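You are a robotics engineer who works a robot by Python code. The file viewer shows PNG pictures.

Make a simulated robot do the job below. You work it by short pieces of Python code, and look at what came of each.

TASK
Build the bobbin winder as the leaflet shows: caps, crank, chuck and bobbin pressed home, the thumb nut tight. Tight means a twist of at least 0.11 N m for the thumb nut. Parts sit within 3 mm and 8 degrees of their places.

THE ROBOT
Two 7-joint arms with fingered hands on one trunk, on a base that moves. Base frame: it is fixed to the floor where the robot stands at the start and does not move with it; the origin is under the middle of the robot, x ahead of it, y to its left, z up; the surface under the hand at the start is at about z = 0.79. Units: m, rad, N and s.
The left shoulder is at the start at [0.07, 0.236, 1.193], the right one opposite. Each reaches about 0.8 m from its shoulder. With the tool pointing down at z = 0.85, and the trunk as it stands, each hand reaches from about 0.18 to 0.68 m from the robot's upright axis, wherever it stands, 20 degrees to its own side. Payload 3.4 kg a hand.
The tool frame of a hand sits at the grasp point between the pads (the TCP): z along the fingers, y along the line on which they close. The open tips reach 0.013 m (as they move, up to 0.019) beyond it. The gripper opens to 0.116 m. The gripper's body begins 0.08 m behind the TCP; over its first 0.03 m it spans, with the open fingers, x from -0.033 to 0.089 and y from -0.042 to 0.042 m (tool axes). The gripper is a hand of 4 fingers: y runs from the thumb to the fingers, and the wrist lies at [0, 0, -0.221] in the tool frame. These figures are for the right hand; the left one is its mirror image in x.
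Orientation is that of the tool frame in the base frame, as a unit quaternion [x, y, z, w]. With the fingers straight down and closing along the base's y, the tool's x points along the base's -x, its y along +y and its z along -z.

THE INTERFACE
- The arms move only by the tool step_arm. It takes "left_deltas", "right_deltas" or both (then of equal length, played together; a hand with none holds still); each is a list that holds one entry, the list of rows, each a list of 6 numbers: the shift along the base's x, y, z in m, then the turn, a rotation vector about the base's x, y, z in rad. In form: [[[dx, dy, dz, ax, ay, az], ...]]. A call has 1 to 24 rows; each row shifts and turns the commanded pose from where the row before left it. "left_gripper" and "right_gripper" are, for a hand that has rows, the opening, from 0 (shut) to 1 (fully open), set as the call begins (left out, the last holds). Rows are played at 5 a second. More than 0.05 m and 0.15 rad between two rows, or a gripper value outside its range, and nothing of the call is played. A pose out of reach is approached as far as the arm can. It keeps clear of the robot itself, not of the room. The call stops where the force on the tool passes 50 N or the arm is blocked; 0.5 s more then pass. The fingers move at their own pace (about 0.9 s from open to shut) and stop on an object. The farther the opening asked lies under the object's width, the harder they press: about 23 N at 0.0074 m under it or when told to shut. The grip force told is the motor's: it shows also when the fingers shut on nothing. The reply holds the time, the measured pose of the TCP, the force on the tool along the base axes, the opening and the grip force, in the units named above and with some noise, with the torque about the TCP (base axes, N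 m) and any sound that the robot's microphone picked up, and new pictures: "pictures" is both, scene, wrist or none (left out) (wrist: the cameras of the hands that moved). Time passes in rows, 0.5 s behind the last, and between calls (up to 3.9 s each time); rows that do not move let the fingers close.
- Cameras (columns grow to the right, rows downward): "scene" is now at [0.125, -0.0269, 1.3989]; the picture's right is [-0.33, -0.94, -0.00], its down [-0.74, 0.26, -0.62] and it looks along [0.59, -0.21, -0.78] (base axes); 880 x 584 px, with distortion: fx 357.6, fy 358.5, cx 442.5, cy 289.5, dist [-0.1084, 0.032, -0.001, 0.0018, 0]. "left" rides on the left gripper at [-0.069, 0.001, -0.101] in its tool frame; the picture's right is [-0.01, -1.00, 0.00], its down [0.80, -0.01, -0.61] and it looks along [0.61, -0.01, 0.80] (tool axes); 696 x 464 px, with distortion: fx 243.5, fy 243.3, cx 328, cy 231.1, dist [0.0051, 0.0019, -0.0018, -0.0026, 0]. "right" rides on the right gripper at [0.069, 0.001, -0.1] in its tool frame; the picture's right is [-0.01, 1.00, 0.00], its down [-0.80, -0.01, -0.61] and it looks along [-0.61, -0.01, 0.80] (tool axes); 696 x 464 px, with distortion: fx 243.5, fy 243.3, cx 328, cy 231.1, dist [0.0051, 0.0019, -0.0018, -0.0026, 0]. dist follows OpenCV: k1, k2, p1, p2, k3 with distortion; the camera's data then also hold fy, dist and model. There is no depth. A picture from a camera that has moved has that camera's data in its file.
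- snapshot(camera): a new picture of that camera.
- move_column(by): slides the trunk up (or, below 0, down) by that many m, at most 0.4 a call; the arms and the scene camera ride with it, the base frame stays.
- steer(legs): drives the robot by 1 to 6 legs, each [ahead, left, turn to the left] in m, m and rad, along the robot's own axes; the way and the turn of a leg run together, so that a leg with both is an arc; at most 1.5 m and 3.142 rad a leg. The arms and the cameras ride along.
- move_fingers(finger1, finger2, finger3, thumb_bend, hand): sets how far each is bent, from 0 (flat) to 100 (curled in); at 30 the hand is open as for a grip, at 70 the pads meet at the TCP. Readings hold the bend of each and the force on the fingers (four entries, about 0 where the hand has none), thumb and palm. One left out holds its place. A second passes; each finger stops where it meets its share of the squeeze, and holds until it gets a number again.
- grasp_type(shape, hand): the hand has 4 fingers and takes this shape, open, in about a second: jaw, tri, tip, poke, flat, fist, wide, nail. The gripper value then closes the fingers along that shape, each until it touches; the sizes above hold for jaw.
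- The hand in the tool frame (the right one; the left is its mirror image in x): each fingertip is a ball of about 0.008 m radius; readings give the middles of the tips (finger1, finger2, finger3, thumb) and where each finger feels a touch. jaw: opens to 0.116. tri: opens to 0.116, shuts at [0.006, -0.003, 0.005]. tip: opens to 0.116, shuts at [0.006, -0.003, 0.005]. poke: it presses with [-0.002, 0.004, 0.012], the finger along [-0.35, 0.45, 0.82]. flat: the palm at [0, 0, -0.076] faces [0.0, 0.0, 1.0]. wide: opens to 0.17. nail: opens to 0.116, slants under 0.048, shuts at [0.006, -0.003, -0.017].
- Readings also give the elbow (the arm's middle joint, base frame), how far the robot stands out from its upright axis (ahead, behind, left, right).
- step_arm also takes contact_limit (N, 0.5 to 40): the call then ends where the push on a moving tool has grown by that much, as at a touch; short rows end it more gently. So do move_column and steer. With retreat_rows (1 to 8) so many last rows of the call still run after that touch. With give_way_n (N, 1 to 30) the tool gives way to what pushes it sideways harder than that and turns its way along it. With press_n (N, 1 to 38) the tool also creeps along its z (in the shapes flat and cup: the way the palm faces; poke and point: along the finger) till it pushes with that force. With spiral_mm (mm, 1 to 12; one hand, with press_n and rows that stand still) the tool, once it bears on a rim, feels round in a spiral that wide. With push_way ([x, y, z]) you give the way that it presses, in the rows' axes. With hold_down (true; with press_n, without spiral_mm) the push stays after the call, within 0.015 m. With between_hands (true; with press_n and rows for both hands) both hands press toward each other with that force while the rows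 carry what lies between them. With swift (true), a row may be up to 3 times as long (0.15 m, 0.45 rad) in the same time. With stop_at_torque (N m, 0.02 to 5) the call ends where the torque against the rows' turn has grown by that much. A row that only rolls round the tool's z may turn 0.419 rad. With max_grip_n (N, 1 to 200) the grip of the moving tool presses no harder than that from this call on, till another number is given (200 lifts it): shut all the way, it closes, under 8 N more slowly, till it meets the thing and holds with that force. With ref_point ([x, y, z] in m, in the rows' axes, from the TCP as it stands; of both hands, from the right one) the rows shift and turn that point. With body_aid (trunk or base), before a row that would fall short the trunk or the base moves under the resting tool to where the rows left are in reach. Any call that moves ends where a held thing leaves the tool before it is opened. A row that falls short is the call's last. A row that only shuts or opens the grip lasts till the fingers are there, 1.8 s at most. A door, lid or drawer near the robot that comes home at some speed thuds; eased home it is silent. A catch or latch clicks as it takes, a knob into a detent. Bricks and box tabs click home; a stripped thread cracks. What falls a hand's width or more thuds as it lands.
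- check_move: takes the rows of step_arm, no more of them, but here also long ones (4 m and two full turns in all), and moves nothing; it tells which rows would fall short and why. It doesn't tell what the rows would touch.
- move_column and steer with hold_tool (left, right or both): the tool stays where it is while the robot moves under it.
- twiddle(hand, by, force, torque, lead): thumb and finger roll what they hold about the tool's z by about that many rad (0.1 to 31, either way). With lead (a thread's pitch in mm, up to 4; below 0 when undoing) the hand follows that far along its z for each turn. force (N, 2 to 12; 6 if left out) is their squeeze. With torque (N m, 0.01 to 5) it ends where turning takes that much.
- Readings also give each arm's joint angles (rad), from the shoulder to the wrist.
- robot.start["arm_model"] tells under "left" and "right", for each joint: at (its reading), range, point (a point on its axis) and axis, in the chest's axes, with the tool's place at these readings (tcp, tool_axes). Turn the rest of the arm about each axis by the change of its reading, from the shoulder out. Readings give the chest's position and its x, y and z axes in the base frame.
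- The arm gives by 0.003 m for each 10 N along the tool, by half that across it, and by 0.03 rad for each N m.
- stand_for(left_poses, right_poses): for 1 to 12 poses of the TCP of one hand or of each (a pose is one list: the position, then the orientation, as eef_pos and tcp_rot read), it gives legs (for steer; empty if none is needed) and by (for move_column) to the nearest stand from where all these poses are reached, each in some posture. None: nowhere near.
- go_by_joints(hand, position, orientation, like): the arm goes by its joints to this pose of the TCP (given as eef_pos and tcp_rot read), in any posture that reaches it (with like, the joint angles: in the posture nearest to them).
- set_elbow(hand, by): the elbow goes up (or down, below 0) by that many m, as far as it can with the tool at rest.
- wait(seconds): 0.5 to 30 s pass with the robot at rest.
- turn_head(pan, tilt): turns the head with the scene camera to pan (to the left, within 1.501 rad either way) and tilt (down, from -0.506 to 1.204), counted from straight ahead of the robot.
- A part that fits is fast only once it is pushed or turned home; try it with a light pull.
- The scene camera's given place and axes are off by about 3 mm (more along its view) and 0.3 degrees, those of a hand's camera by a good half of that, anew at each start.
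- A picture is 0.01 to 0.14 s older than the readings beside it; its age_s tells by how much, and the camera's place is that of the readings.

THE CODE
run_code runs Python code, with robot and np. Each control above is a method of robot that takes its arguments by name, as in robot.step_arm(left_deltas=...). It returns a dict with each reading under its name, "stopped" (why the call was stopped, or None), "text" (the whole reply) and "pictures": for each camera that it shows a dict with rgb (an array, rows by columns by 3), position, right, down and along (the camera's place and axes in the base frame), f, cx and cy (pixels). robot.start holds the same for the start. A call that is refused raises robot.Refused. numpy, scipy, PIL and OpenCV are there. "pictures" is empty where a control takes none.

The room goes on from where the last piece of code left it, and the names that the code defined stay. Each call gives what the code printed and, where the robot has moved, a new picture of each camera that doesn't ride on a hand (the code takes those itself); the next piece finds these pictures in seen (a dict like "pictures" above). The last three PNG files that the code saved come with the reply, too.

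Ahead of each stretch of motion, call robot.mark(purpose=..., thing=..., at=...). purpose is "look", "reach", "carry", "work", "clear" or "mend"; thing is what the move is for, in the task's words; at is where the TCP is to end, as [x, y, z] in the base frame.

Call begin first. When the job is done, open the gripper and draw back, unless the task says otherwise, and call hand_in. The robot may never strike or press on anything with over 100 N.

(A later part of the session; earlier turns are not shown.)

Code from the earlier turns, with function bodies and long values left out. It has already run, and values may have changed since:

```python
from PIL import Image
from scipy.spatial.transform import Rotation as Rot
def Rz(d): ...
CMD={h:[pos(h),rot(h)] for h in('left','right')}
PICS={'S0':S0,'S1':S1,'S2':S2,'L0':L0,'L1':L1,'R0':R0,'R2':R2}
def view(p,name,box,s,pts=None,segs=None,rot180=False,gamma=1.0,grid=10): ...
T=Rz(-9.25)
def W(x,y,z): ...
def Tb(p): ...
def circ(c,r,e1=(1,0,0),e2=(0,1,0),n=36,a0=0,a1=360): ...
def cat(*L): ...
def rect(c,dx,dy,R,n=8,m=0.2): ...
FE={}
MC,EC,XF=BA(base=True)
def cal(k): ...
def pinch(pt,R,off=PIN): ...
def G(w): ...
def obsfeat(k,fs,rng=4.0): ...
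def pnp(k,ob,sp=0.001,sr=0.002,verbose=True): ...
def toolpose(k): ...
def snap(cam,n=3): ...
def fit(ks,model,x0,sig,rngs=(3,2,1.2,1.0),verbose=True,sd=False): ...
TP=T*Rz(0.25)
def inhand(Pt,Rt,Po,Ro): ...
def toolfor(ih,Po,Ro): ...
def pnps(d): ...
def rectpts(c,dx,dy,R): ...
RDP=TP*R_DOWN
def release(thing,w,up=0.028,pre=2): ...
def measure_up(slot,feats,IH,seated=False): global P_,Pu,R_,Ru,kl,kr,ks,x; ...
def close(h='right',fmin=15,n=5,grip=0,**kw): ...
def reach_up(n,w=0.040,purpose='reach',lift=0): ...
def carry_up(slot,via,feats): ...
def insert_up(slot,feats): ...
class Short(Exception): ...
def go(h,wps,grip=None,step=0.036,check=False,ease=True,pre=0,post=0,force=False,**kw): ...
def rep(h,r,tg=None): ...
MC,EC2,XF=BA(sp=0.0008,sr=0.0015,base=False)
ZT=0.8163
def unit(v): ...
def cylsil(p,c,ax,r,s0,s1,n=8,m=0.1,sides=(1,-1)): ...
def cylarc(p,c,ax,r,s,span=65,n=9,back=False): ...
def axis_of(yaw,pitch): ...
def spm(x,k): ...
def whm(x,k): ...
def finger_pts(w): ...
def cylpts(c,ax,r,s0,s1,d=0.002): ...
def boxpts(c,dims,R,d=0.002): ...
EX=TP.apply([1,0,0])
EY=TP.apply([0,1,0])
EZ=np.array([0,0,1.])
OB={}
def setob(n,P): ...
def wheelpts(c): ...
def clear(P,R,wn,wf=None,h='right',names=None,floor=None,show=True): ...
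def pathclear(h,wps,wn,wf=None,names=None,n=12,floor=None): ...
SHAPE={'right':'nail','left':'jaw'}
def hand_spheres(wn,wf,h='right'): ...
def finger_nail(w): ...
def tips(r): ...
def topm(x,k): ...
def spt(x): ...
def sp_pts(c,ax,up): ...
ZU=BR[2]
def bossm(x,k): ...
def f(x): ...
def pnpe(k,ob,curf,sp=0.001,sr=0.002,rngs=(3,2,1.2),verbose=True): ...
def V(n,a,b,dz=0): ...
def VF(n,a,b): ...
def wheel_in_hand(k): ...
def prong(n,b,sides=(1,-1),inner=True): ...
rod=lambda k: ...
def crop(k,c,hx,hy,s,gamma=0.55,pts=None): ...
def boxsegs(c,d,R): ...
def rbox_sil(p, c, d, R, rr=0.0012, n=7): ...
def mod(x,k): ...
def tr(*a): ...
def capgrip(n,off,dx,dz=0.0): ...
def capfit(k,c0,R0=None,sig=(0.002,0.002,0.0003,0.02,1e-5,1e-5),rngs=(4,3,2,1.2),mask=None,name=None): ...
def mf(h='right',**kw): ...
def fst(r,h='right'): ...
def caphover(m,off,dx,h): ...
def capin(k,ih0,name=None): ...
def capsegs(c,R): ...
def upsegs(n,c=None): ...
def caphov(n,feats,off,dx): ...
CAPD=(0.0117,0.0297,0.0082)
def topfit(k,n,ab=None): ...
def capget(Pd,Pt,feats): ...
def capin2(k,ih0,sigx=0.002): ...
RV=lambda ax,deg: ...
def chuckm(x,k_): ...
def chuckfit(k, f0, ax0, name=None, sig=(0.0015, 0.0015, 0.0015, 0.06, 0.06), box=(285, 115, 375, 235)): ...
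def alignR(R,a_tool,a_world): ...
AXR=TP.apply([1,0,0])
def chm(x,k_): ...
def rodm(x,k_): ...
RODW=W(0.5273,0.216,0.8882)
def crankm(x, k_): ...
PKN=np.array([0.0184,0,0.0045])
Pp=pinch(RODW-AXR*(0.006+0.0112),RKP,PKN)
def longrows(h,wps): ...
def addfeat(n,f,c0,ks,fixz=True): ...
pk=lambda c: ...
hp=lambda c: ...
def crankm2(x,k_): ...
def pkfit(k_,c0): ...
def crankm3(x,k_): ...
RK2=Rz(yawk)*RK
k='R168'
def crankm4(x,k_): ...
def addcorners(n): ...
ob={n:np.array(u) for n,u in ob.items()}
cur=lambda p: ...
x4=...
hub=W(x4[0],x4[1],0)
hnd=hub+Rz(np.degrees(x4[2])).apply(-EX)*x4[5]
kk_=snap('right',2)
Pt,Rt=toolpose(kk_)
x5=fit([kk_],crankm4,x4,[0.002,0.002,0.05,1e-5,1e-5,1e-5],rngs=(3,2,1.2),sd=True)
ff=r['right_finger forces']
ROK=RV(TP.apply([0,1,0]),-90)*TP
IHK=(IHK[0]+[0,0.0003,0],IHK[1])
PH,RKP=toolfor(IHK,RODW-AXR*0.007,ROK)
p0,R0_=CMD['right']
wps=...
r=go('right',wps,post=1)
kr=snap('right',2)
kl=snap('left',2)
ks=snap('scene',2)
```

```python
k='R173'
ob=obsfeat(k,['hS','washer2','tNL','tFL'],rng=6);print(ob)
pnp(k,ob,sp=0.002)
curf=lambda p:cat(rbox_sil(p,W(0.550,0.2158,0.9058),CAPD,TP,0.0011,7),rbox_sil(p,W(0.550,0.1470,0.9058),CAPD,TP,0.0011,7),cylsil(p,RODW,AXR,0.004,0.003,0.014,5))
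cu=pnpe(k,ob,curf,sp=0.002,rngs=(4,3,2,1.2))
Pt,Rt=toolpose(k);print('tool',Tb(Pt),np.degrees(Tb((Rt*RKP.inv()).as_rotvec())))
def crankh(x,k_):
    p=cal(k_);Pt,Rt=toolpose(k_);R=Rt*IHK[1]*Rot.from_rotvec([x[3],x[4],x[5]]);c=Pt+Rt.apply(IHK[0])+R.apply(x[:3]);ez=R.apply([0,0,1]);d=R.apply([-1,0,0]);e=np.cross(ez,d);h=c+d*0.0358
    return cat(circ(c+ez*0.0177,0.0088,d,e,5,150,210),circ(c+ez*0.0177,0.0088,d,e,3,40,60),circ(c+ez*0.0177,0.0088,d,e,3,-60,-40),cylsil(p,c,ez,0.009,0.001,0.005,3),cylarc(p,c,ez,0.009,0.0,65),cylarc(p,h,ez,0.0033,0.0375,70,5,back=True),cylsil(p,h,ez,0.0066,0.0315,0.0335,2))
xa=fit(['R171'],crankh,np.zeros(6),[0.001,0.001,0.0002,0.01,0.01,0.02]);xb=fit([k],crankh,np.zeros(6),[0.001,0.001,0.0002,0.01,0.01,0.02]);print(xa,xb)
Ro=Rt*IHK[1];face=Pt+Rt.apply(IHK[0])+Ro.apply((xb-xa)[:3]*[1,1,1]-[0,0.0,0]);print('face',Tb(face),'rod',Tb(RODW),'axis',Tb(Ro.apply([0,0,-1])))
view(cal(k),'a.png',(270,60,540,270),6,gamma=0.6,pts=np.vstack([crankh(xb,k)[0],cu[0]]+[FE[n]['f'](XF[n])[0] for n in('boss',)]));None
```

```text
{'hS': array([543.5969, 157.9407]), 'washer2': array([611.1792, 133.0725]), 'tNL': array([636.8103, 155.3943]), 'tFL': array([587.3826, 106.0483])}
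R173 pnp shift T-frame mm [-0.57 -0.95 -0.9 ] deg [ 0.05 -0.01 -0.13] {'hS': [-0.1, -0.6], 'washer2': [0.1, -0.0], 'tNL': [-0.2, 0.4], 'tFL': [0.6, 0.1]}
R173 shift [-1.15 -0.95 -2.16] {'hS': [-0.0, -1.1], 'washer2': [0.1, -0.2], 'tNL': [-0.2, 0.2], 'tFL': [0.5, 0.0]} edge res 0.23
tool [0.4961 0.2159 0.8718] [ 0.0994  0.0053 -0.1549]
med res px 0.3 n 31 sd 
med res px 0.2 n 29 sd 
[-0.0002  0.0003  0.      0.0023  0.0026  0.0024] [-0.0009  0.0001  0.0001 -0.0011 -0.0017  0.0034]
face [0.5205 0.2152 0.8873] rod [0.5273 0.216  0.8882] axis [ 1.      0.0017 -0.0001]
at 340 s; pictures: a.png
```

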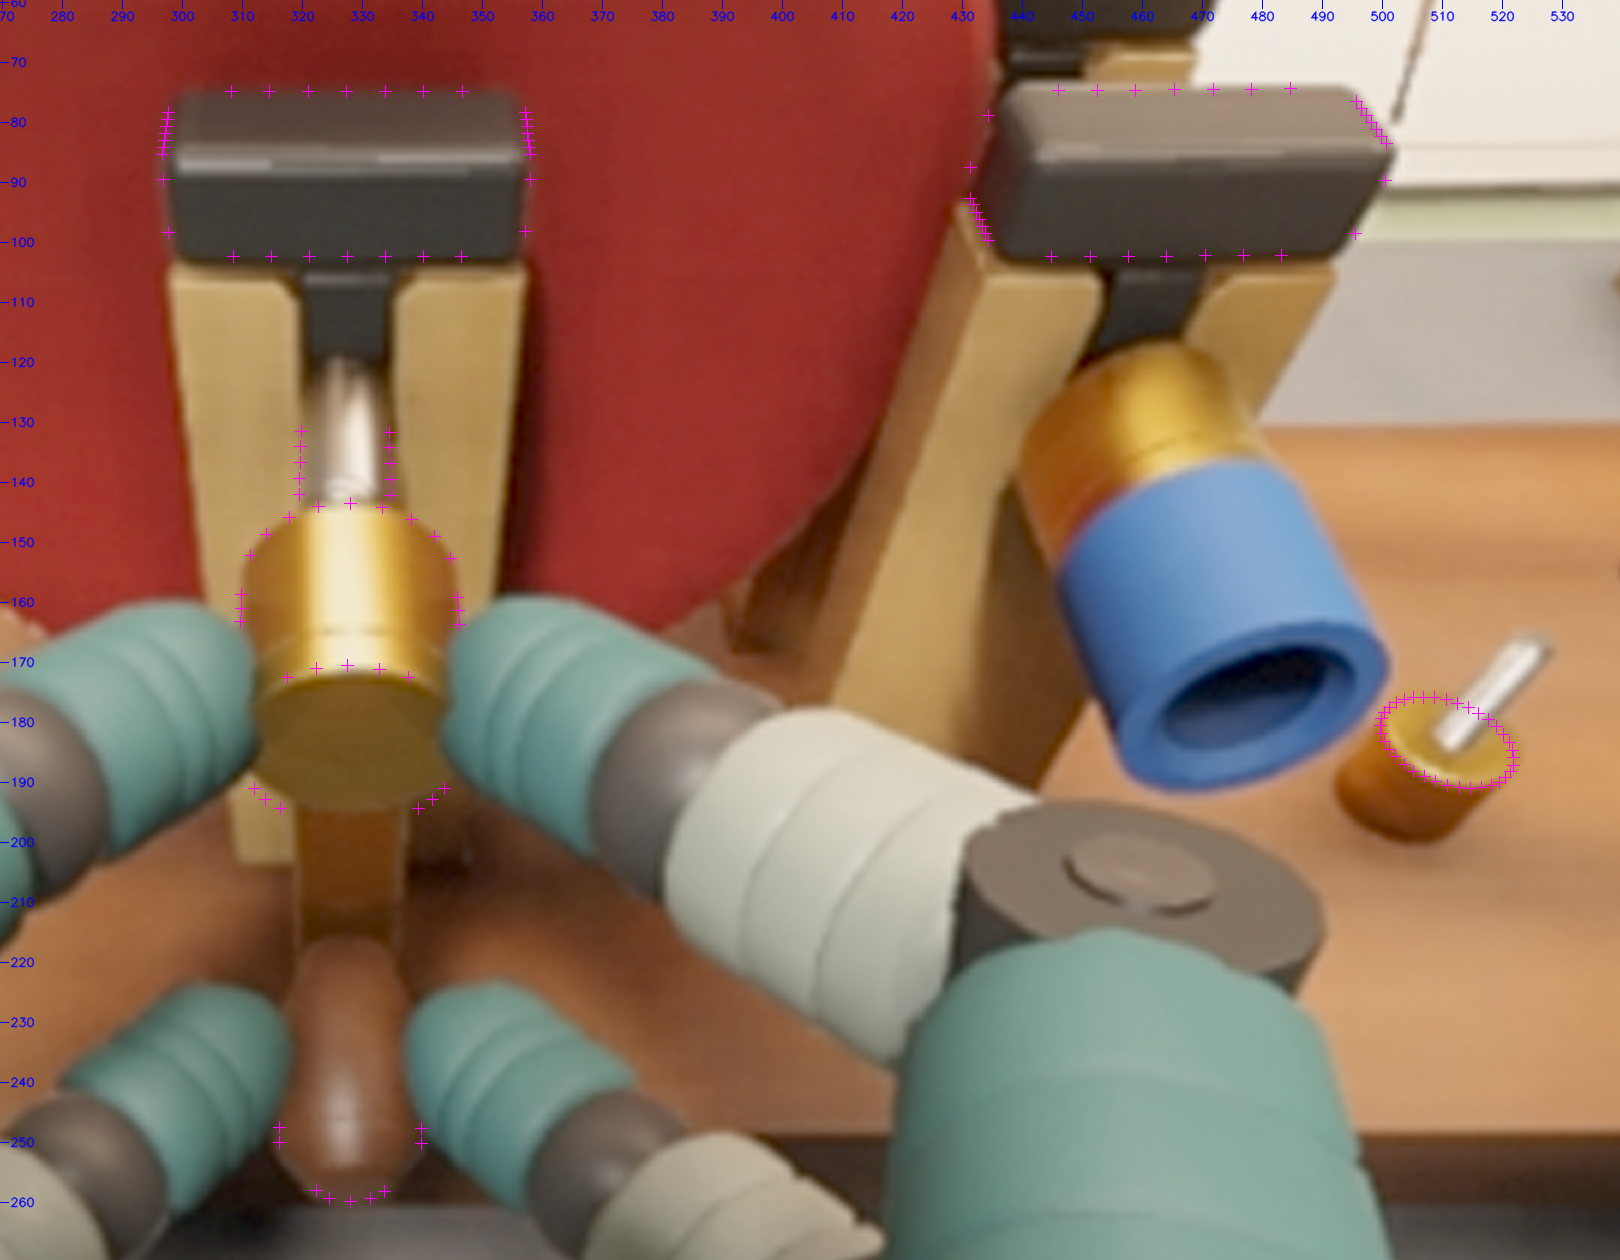

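```python
p0,R0_=CMD['right']
d=W(0,0.0005,0.0007)
Pe=p0+AXR*0.031+d
robot.mark(purpose='work',thing='crank',at=Pe.tolist())
r=go('right',[(p0+d+AXR*0.003,R0_,0.003),(Pe,R0_,0.002)],ease=False,contact_limit=6.5);fst(r)
kr=snap('right',2);kl=snap('left',2);print(kr,kl)
pnp(kr,obsfeat(kr,['hS','washer2','tNL','tFL','boss'],rng=6),sp=0.002);Pt,Rt=toolpose(kr);print('tool',Tb(Pt),'face',Tb(Pt+Rt.apply(IHK[0])))
view(cal(kr),'a.png',(270,40,560,270),5,gamma=0.7)
view(cal(kl),'c.png',(335,235,435,335),9);None
```

```text
[343.7] r cmd=[0.5269 0.217  0.8728] read-cmd=[-9.9 -0.2  0.4] cam-cmd=[-9.   1.3  1.2] rot=[0.2 0.  0. ] F'=[-3.2 -1.6 -1. ] Tq'=[-0.01 -0.02  0.02] w=0.0138 ff=[14.8, 10.3, 10.4, 0.0, 14.3, 0.1] stop=stopped in row 14 (right hand): the force on the tool changed by as mu
[343.7] tip w=0.0138 gf=13.8 bend=[66.0, 68.0, 67.0, 65.0] ff=[14.8, 10.3, 10.4, 0.0, 14.3, 0.1] F'=[-3.2 -1.6 -1. ] tips=[[19.1, 13.8, 3.9], [-19.1, 12.1, 3.7], [-19.5, -11.6, 4.0], [19.5, -13.4, 4.1]] touch=[[0.0174, 0.0094, 0.0037], [-0.0192, 0.0077, 0.0041], [-0.0201, -0.0071, 0.0057], [0.0187, -0.008, 0.004]]
R176 L177
R176 pnp shift T-frame mm [-1.51  0.72 -0.07] deg [-0.06 -0.06 -0.14] {'hS': [0.2, -1.5], 'washer2': [0.2, -0.1], 'tNL': [-0.3, 0.0], 'tFL': [0.7, 0.3], 'boss': [-3.3, 0.3]}
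tool [0.5165 0.2188 0.8739] face [0.5409 0.2183 0.8901]
at 344 s; pictures: scene, a.png, c.png
```

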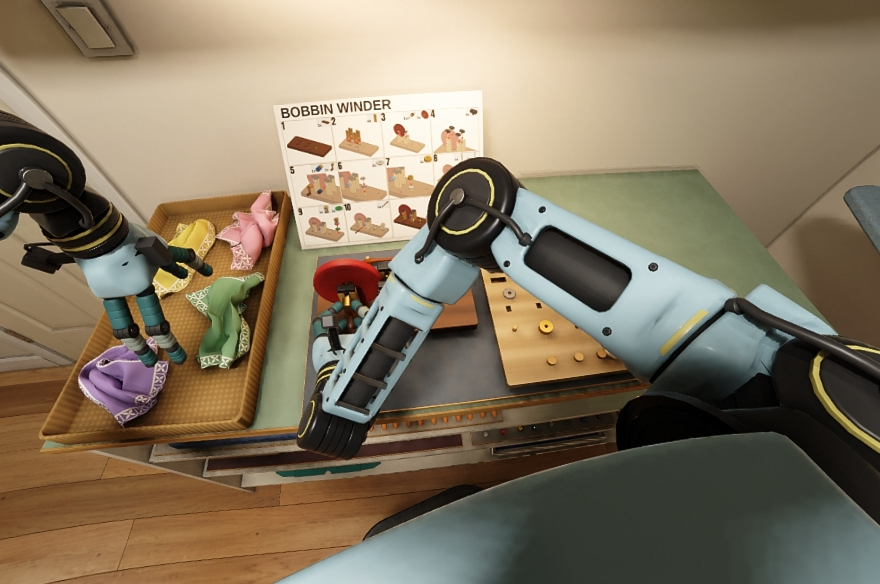

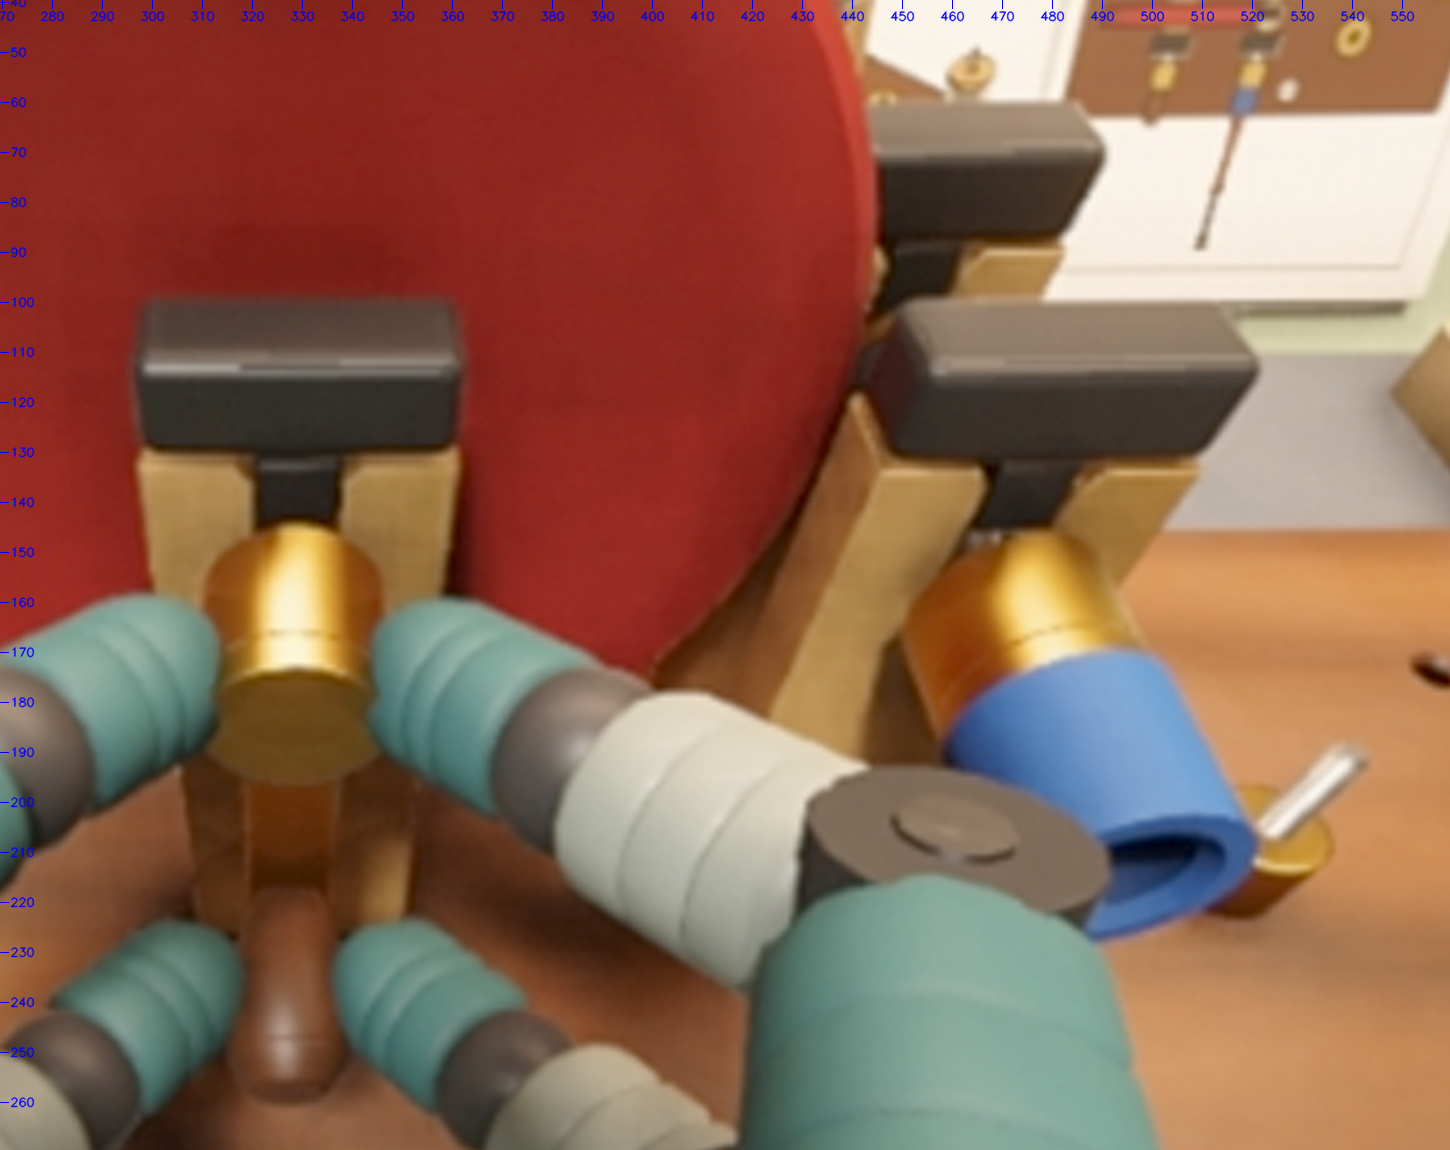

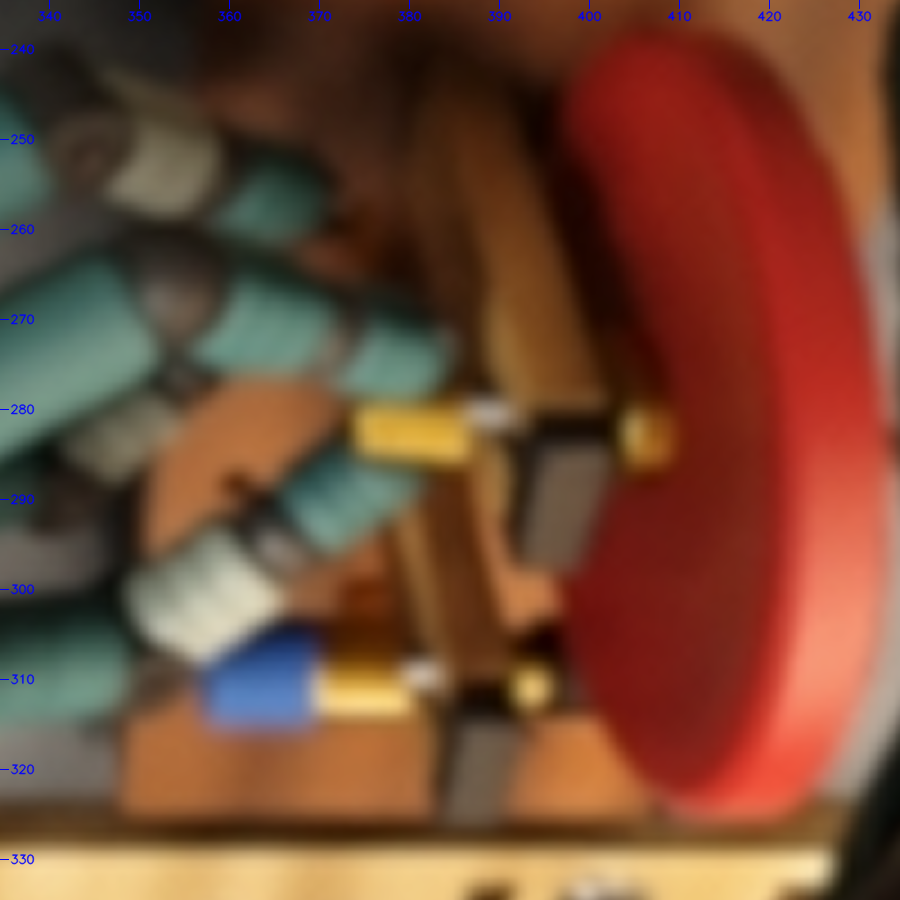

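```python
p0,R0_=CMD['right']
d=W(0,-0.0015,-0.001)
Pe=p0+AXR*0.008+d
r=go('right',[(p0+d+AXR*0.001,R0_,0.002),(Pe,R0_,0.001)],ease=False,contact_limit=7);fst(r)
kr=snap('right',2);kl=snap('left',2);print(kr,kl)
pnp(kr,obsfeat(kr,['hS','washer2','tNL','tFL'],rng=6),sp=0.002);Pt,Rt=toolpose(kr);print('tool',Tb(Pt),'face',Tb(Pt+Rt.apply(IHK[0])))
view(cal(kr),'a.png',(270,40,560,270),5,gamma=0.7)
view(cal(kl),'c.png',(335,235,435,335),9);None
```

```text
[345.7] r cmd=[0.5254 0.2161 0.8726] read-cmd=[-3.7  0.6 -0.7] cam-cmd=[-3.2  1.1  0.7] rot=[-0.1 -0.   0.3] F'=[-10.1   1.   -0.6] Tq'=[ 0.03 -0.07  0.02] w=0.0138 ff=[15.3, 10.2, 10.5, 0.1, 15.6, 0.0] stop=None
[345.7] tip w=0.0138 gf=13.5 bend=[66.0, 68.0, 67.0, 65.0] ff=[15.3, 10.2, 10.5, 0.1, 15.6, 0.0] F'=[-10.1   1.   -0.6] tips=[[19.1, 13.8, 3.9], [-19.1, 12.1, 3.7], [-19.5, -11.6, 4.0], [19.5, -13.4, 4.1]] touch=[[0.0165, 0.0096, 0.0043], [-0.0186, 0.0071, 0.0042], [-0.0194, -0.0077, 0.0047], [0.0176, -0.0087, 0.0039]]
R178 L179
R178 pnp shift T-frame mm [-0.91 -1.8  -0.55] deg [ 0.04 -0.01 -0.14] {'hS': [-0.1, -0.7], 'washer2': [-0.0, -0.0], 'tNL': [-0.2, 0.5], 'tFL': [0.5, 0.1]}
tool [0.5213 0.2153 0.8728] face [0.5457 0.2149 0.8889]
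at 346 s; pictures: scene, a.png, c.png
```

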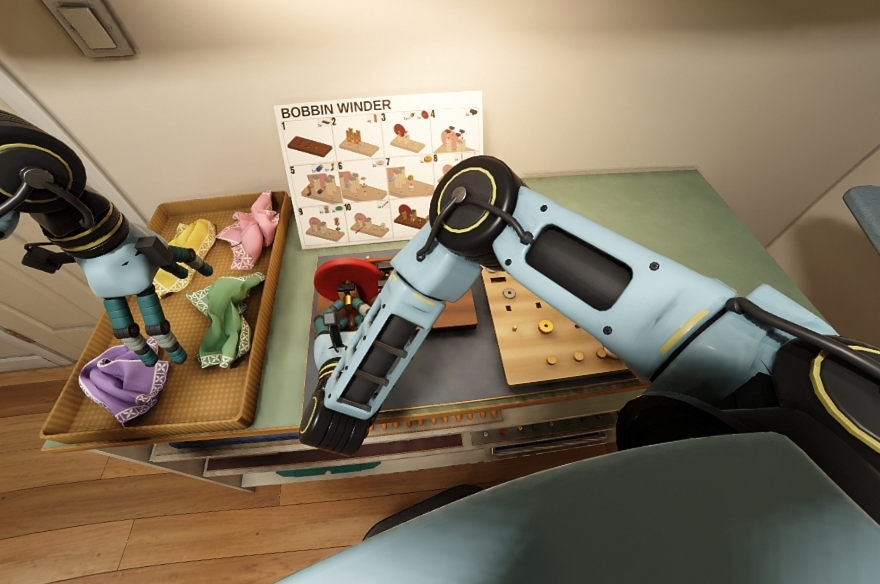

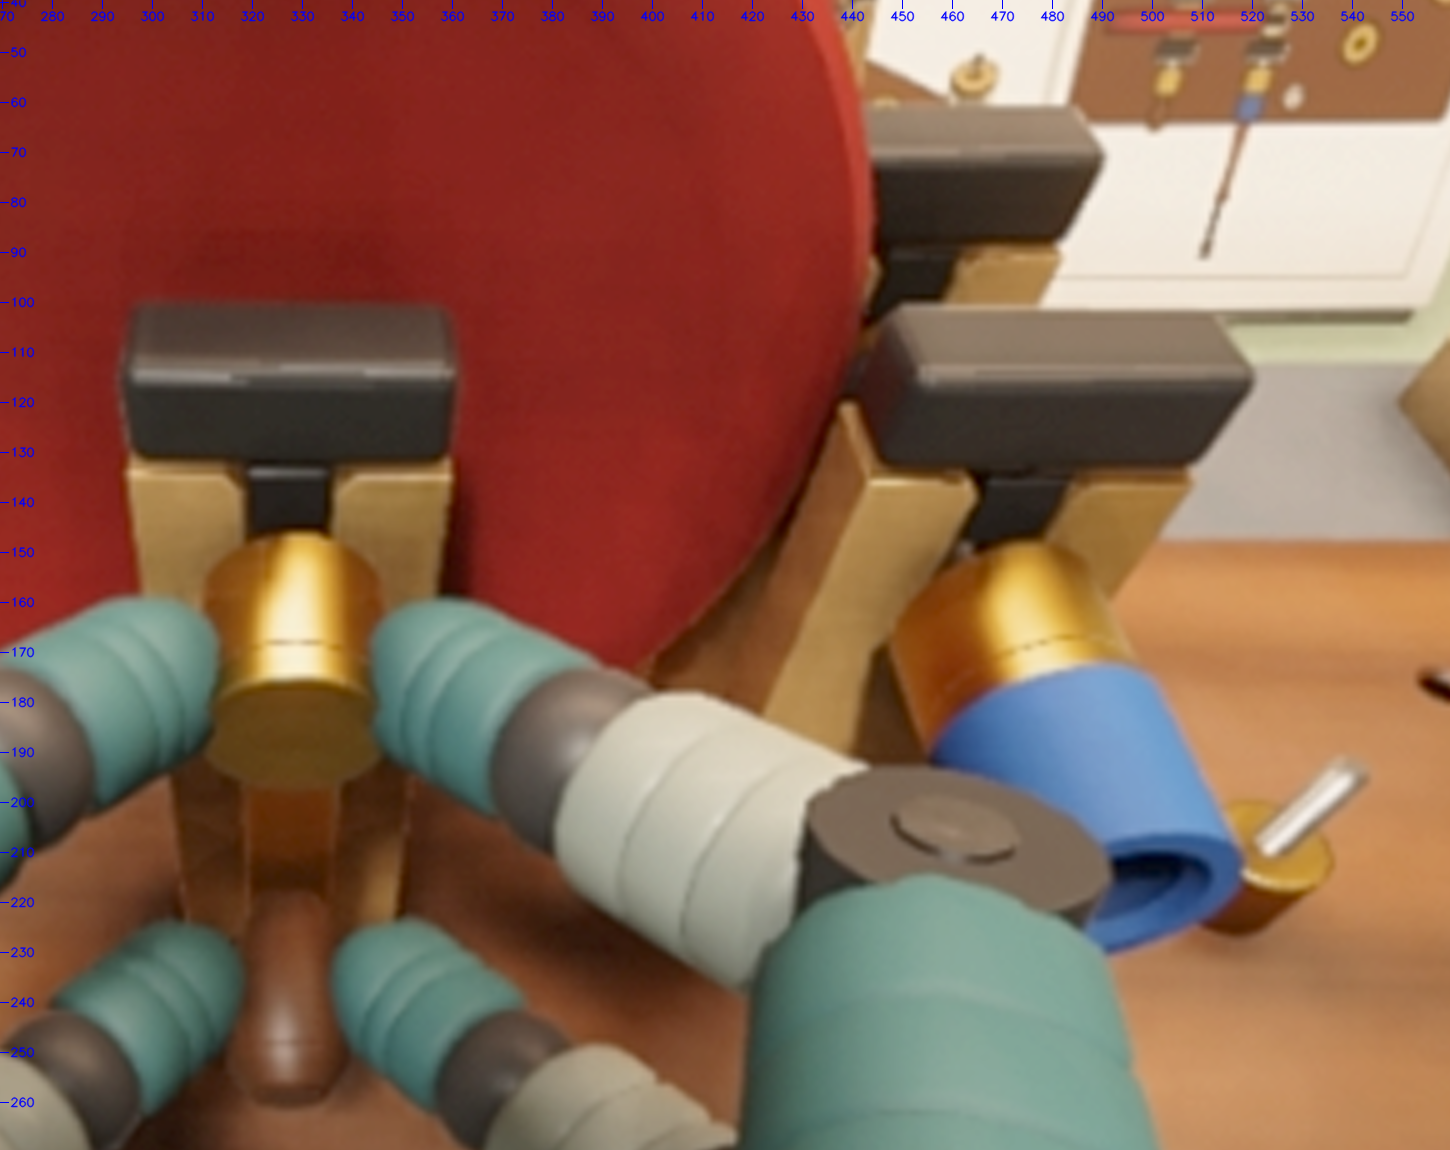

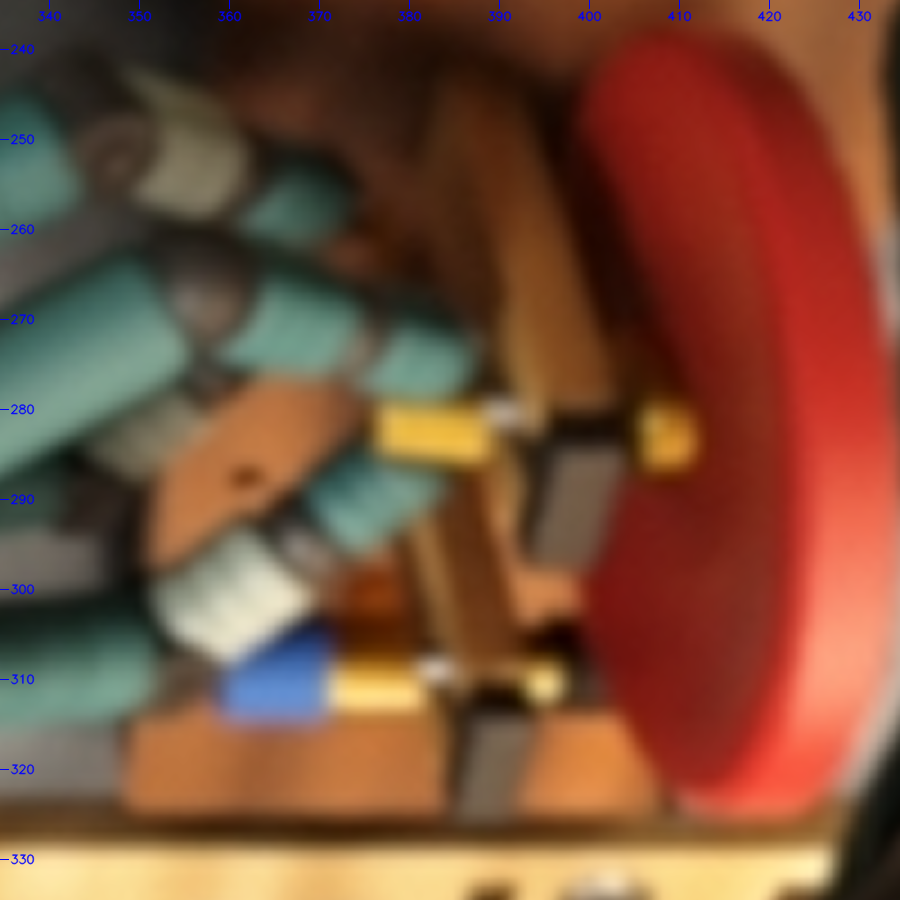

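```python
p0,R0_=CMD['right']
r=go('right',[(p0-AXR*0.003,R0_,0.0015)],ease=False)
SHAPE['left']='jaw'
PL=np.array([0.019,0,0.005])
PLh=pinch(W(0.603+0.008+0.012,0.216,0.888),RDP,PL)
pl,Rl=CMD['left'];print(Tb(pl),np.degrees((Rl*RDP.inv()).as_rotvec()))
wps=[(W(0.60,0.31,1.005),Rz(25)*RDP,0.036),(PLh+W(0.006,0.012,0.05),RDP,0.03),(PLh,RDP,0.02)]
print(pathclear('left',wps,0.03,0.03))
robot.mark(purpose='reach',thing='wheel axle',at=PLh.tolist())
r=go('left',wps,grip=0,post=1);fst(r,'left');print(r['left_joint angles'],Tb(r['right_ft_force']))
kl=snap('left',3);kr=snap('right',2);print(kl,kr)
Image.fromarray(PICS[kl]['rgb']).resize((1392,928),Image.LANCZOS).save('b.png')
```

```text
[346.5] r cmd=[0.5224 0.2161 0.8726] read-cmd=[-0.2  0.6 -1. ] cam-cmd=[0.3 1.1 0.5] rot=[-0.  -0.1  0.2] F'=[-5.9  0.3  0.1] Tq'=[-0.01 -0.05  0.01] w=0.0138 ff=[14.8, 10.2, 10.2, 0.0, 15.0, 0.0] stop=None
[0.4566 0.4094 1.0189] [-0.1168  0.1368 89.7552]
{}
Traceback (most recent call last):
  File "code151", line 10, in <module>
    r=go('left',wps,grip=0,post=1);fst(r,'left');print(r['left_joint angles'],Tb(r['right_ft_force']))
  File "code38", line 9, in go
    if not t.startswith('every row') and not force: raise Short(t)
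                                                    ^^^^^^^^^^^^^^
Short: left hand would fall short: row 13, 14 (row 13: the arm is stretched; short by 0.008 m and 0.035 rad; no clear posture reaches the last pose from here; it does with the base 0.1 m ahead and 0.0 to the left; it does with the tool turned by [-0.087, -0.524, 0.0] rad about the base axes; with body_aid the robot looks for a place from which the rows are in reach)
at 346 s; pictures: scene
```

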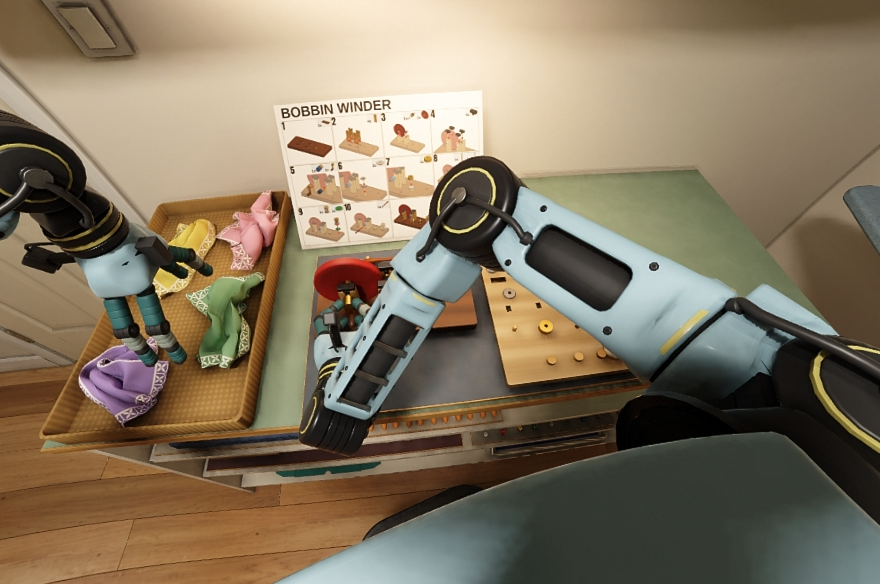

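```python
setob('wheel',wheelpts(W(0.575,0.216,0.888)));setob('cap3',boxpts(W(0.595,0.2156,ZU+0.0065),(0.012,0.03,0.009),TP))
for ly in(-6,-9,-12):
    for lx in(0,-10,-20):
        R_=RV(EX,lx)*RV(EY,ly)*RDP
        P0=pinch(W(0.611,0.216,0.888),R_,PL);P1=P0+AXR*0.010
        wps=[(W(0.585,0.31,1.005),Rz(25)*R_),(P1+W(0.0,0.012,0.06),R_),(P1,R_),(P0-AXR*0.008,R_)]
        t=robot.check_move(left_deltas=[longrows('left',wps)])['text'].split('\n')[0][:90]
        print(ly,lx,clear(P0,R_,0,0,'left',names=['wheel','cap3','cap4']),t)
```

```text
-6 0 {'wheel': 1.8, 'cap3': 0.6, 'cap4': 13.9} every row is in reach
-6 -10 {'wheel': 1.8, 'cap3': -0.1} every row is in reach
-6 -20 {'wheel': 1.9, 'cap3': -0.8} every row is in reach
-9 0 {'wheel': 1.8, 'cap3': 0.1, 'cap4': 12.8} every row is in reach
-9 -10 {'wheel': 1.8, 'cap3': -0.9} every row is in reach
-9 -20 {'wheel': 1.9, 'cap3': -1.6} every row is in reach
-12 0 {'wheel': 1.8, 'cap3': -0.5, 'cap4': 11.9} every row is in reach
-12 -10 {'wheel': 1.8, 'cap3': -1.6} every row is in reach
-12 -20 {'wheel': 1.9, 'cap3': -2.4} every row is in reach
at 346 s; pictures: scene
```

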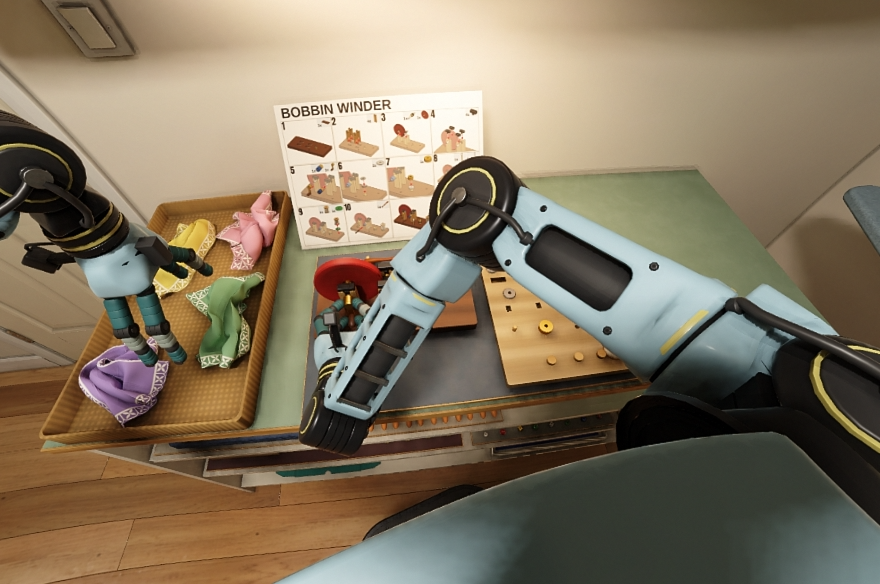

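```python
RLB=RV(EY,-5.5)*RDP
P0=pinch(W(0.611,0.216,0.888),RLB,PL);P1=P0+AXR*0.010
wps=[(W(0.585,0.31,1.005),Rz(25)*RLB,0.036),(P1+W(0.0,0.012,0.07),RLB,0.03),(P1,RLB,0.02)]
print(pathclear('left',wps,0.0,0.0))
robot.mark(purpose='reach',thing='wheel axle',at=P1.tolist())
r=go('left',wps,grip=0,post=1);fst(r,'left');print(r['left_joint angles'],Tb(r['right_ft_force']))
kl=snap('left',3);kr=snap('right',2);print(kl,kr)
Image.fromarray(PICS[kl]['rgb']).resize((1392,928),Image.LANCZOS).save('b.png')
```

```text
{'cap3': 10.0, 'wheel': 11.4}
[351.0] l cmd=[0.6394 0.2161 0.8948] read-cmd=[ 1.6  1.5 -0.4] cam-cmd=[ 1.7 -0.5  0.1] rot=[-0.4  0.2  0.6] F'=[ 1.  -0.7 -0.3] Tq'=[-0.01  0.01  0.  ] w=0.0 ff=[0.0, 0.0, 0.0, 0.0, 0.0, 0.0] stop=None
[351.0] jaw w=0.0 gf=16.5 bend=[70.0, 70.0, 70.0, 70.0] ff=[0.0, 0.0, 0.0, 0.0, 0.0, 0.0] F'=[ 1.  -0.7 -0.3] tips=[[-19.0, 8.1, 6.3], [19.0, 7.1, 5.3], [19.1, -7.1, 4.9], [-19.3, -5.0, 4.5]] touch=None
[1.412, -0.337, -1.532, 0.321, -1.735, 1.367, -1.19] [-4.056   1.2645  2.2   ]
L180 R181
at 351 s; pictures: scene, b.png
```

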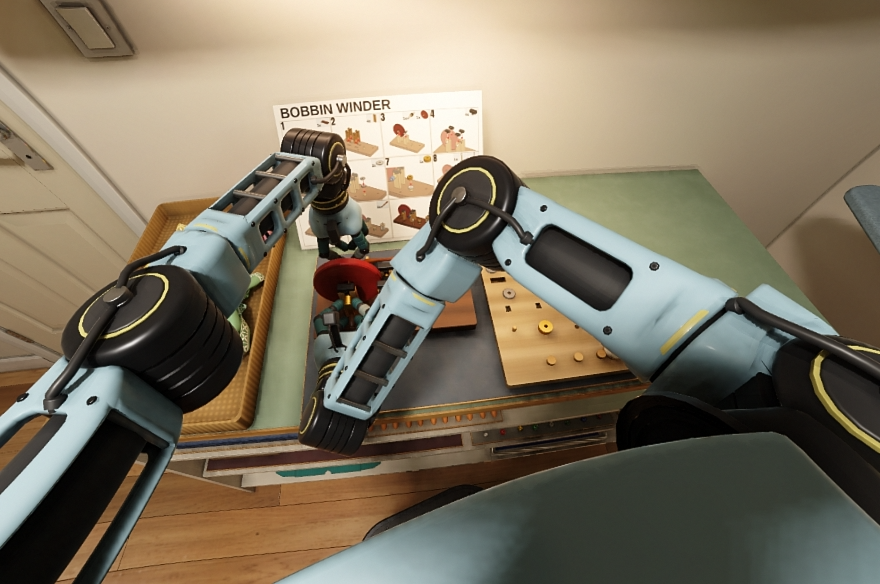

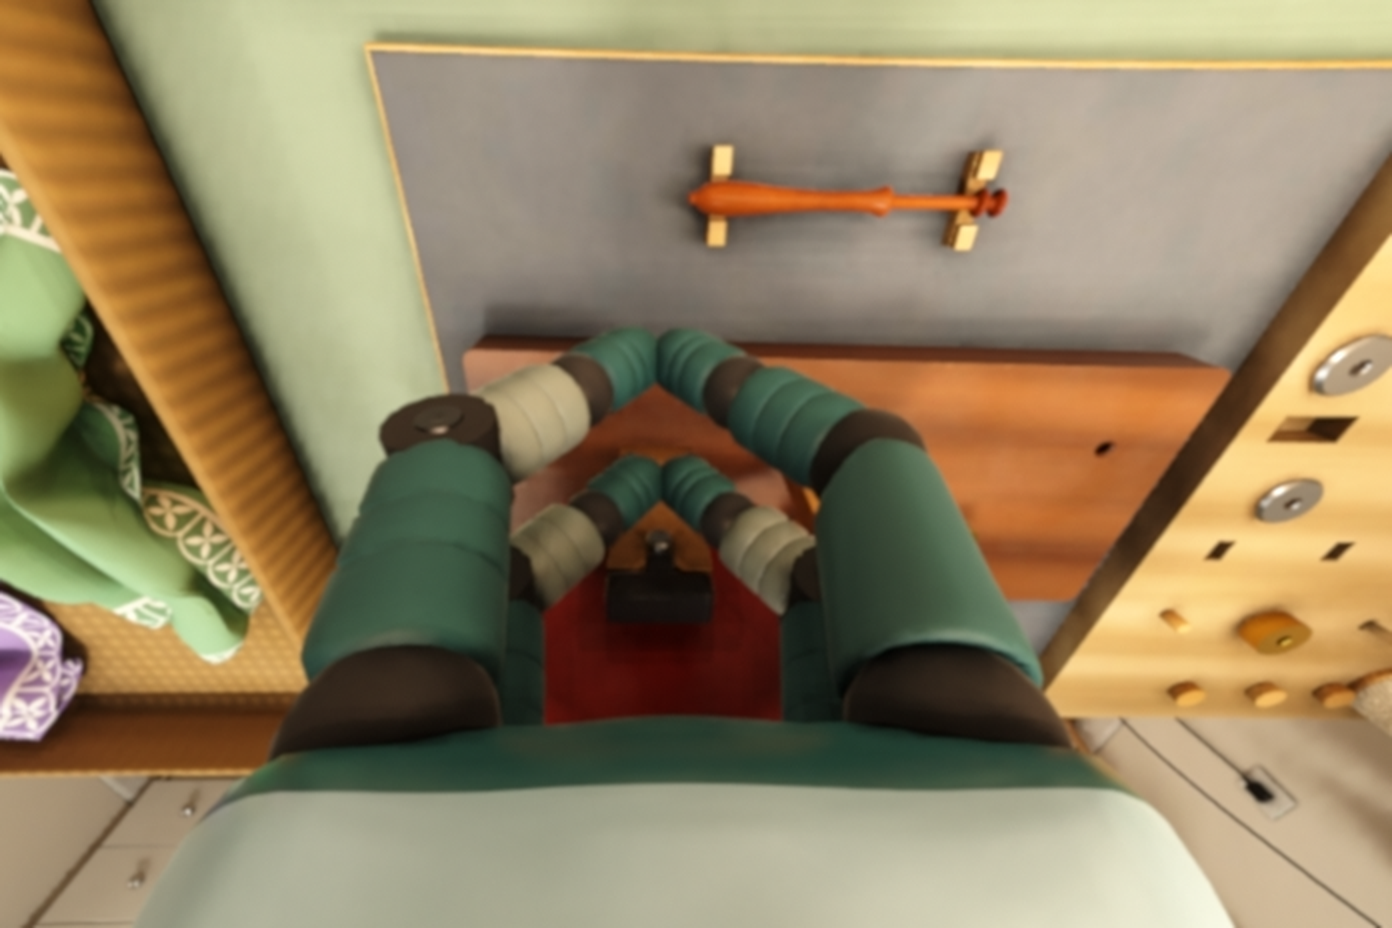

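```python
pl,Rl=CMD['left']
Pe=pl-AXR*0.022+W(0,0.0005,0)
robot.mark(purpose='work',thing='crank',at=Pe.tolist())
r=go('left',[(pl-AXR*0.007+W(0,0.0005,0),Rl,0.004),(Pe,Rl,0.0015)],ease=False,contact_limit=14);fst(r,'left');print('right F',Tb(r['right_ft_force']),r['right_finger forces'])
kl=snap('left',2);kr=snap('right',2);print(kl,kr)
pnp(kr,obsfeat(kr,['washer2','tNL','tFL'],rng=6),sp=0.002);Pt,Rt=toolpose(kr);print('tool',Tb(Pt),'face',Tb(Pt+Rt.apply(IHK[0])))
view(cal(kr),'a.png',(270,40,560,270),5,gamma=0.7)
view(cal(kl),'c.png',(270,200,390,330),7,gamma=0.6);None
```

```text
[354.3] l cmd=[0.6174 0.2165 0.8948] read-cmd=[6.6 0.9 0.1] cam-cmd=[ 6.5  0.9 -1.5] rot=[-0.4 -0.   0.1] F'=[3.  0.4 0. ] Tq'=[-0.03 -0.04  0.01] w=0.0 ff=[0.1, 0.2, 0.2, 0.0, 0.0, 0.1] stop=stopped in row 13 (left hand): the force on the tool changed by as muc
[354.3] jaw w=0.0 gf=23.1 bend=[71.0, 72.0, 72.0, 70.0] ff=[0.1, 0.2, 0.2, 0.0, 0.0, 0.1] F'=[3.  0.4 0. ] tips=[[-19.3, 7.2, 4.1], [19.4, 5.7, 4.4], [19.5, -4.5, 4.4], [-19.8, -2.6, 3.4]] touch=None
right F [-3.1561  0.0939 -0.7   ] [14.1, 10.3, 9.8, 0.0, 15.2, 0.0]
L182 R183
R183 pnp shift T-frame mm [-1.6  -1.64 -0.22] deg [-0.01 -0.03 -0.09] {'washer2': [-0.1, -0.3], 'tNL': [-0.2, 0.3], 'tFL': [0.4, 0.0]}
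tool [0.5185 0.215  0.8728] face [0.5429 0.2147 0.889 ]
at 354 s; pictures: scene, a.png, c.png
```

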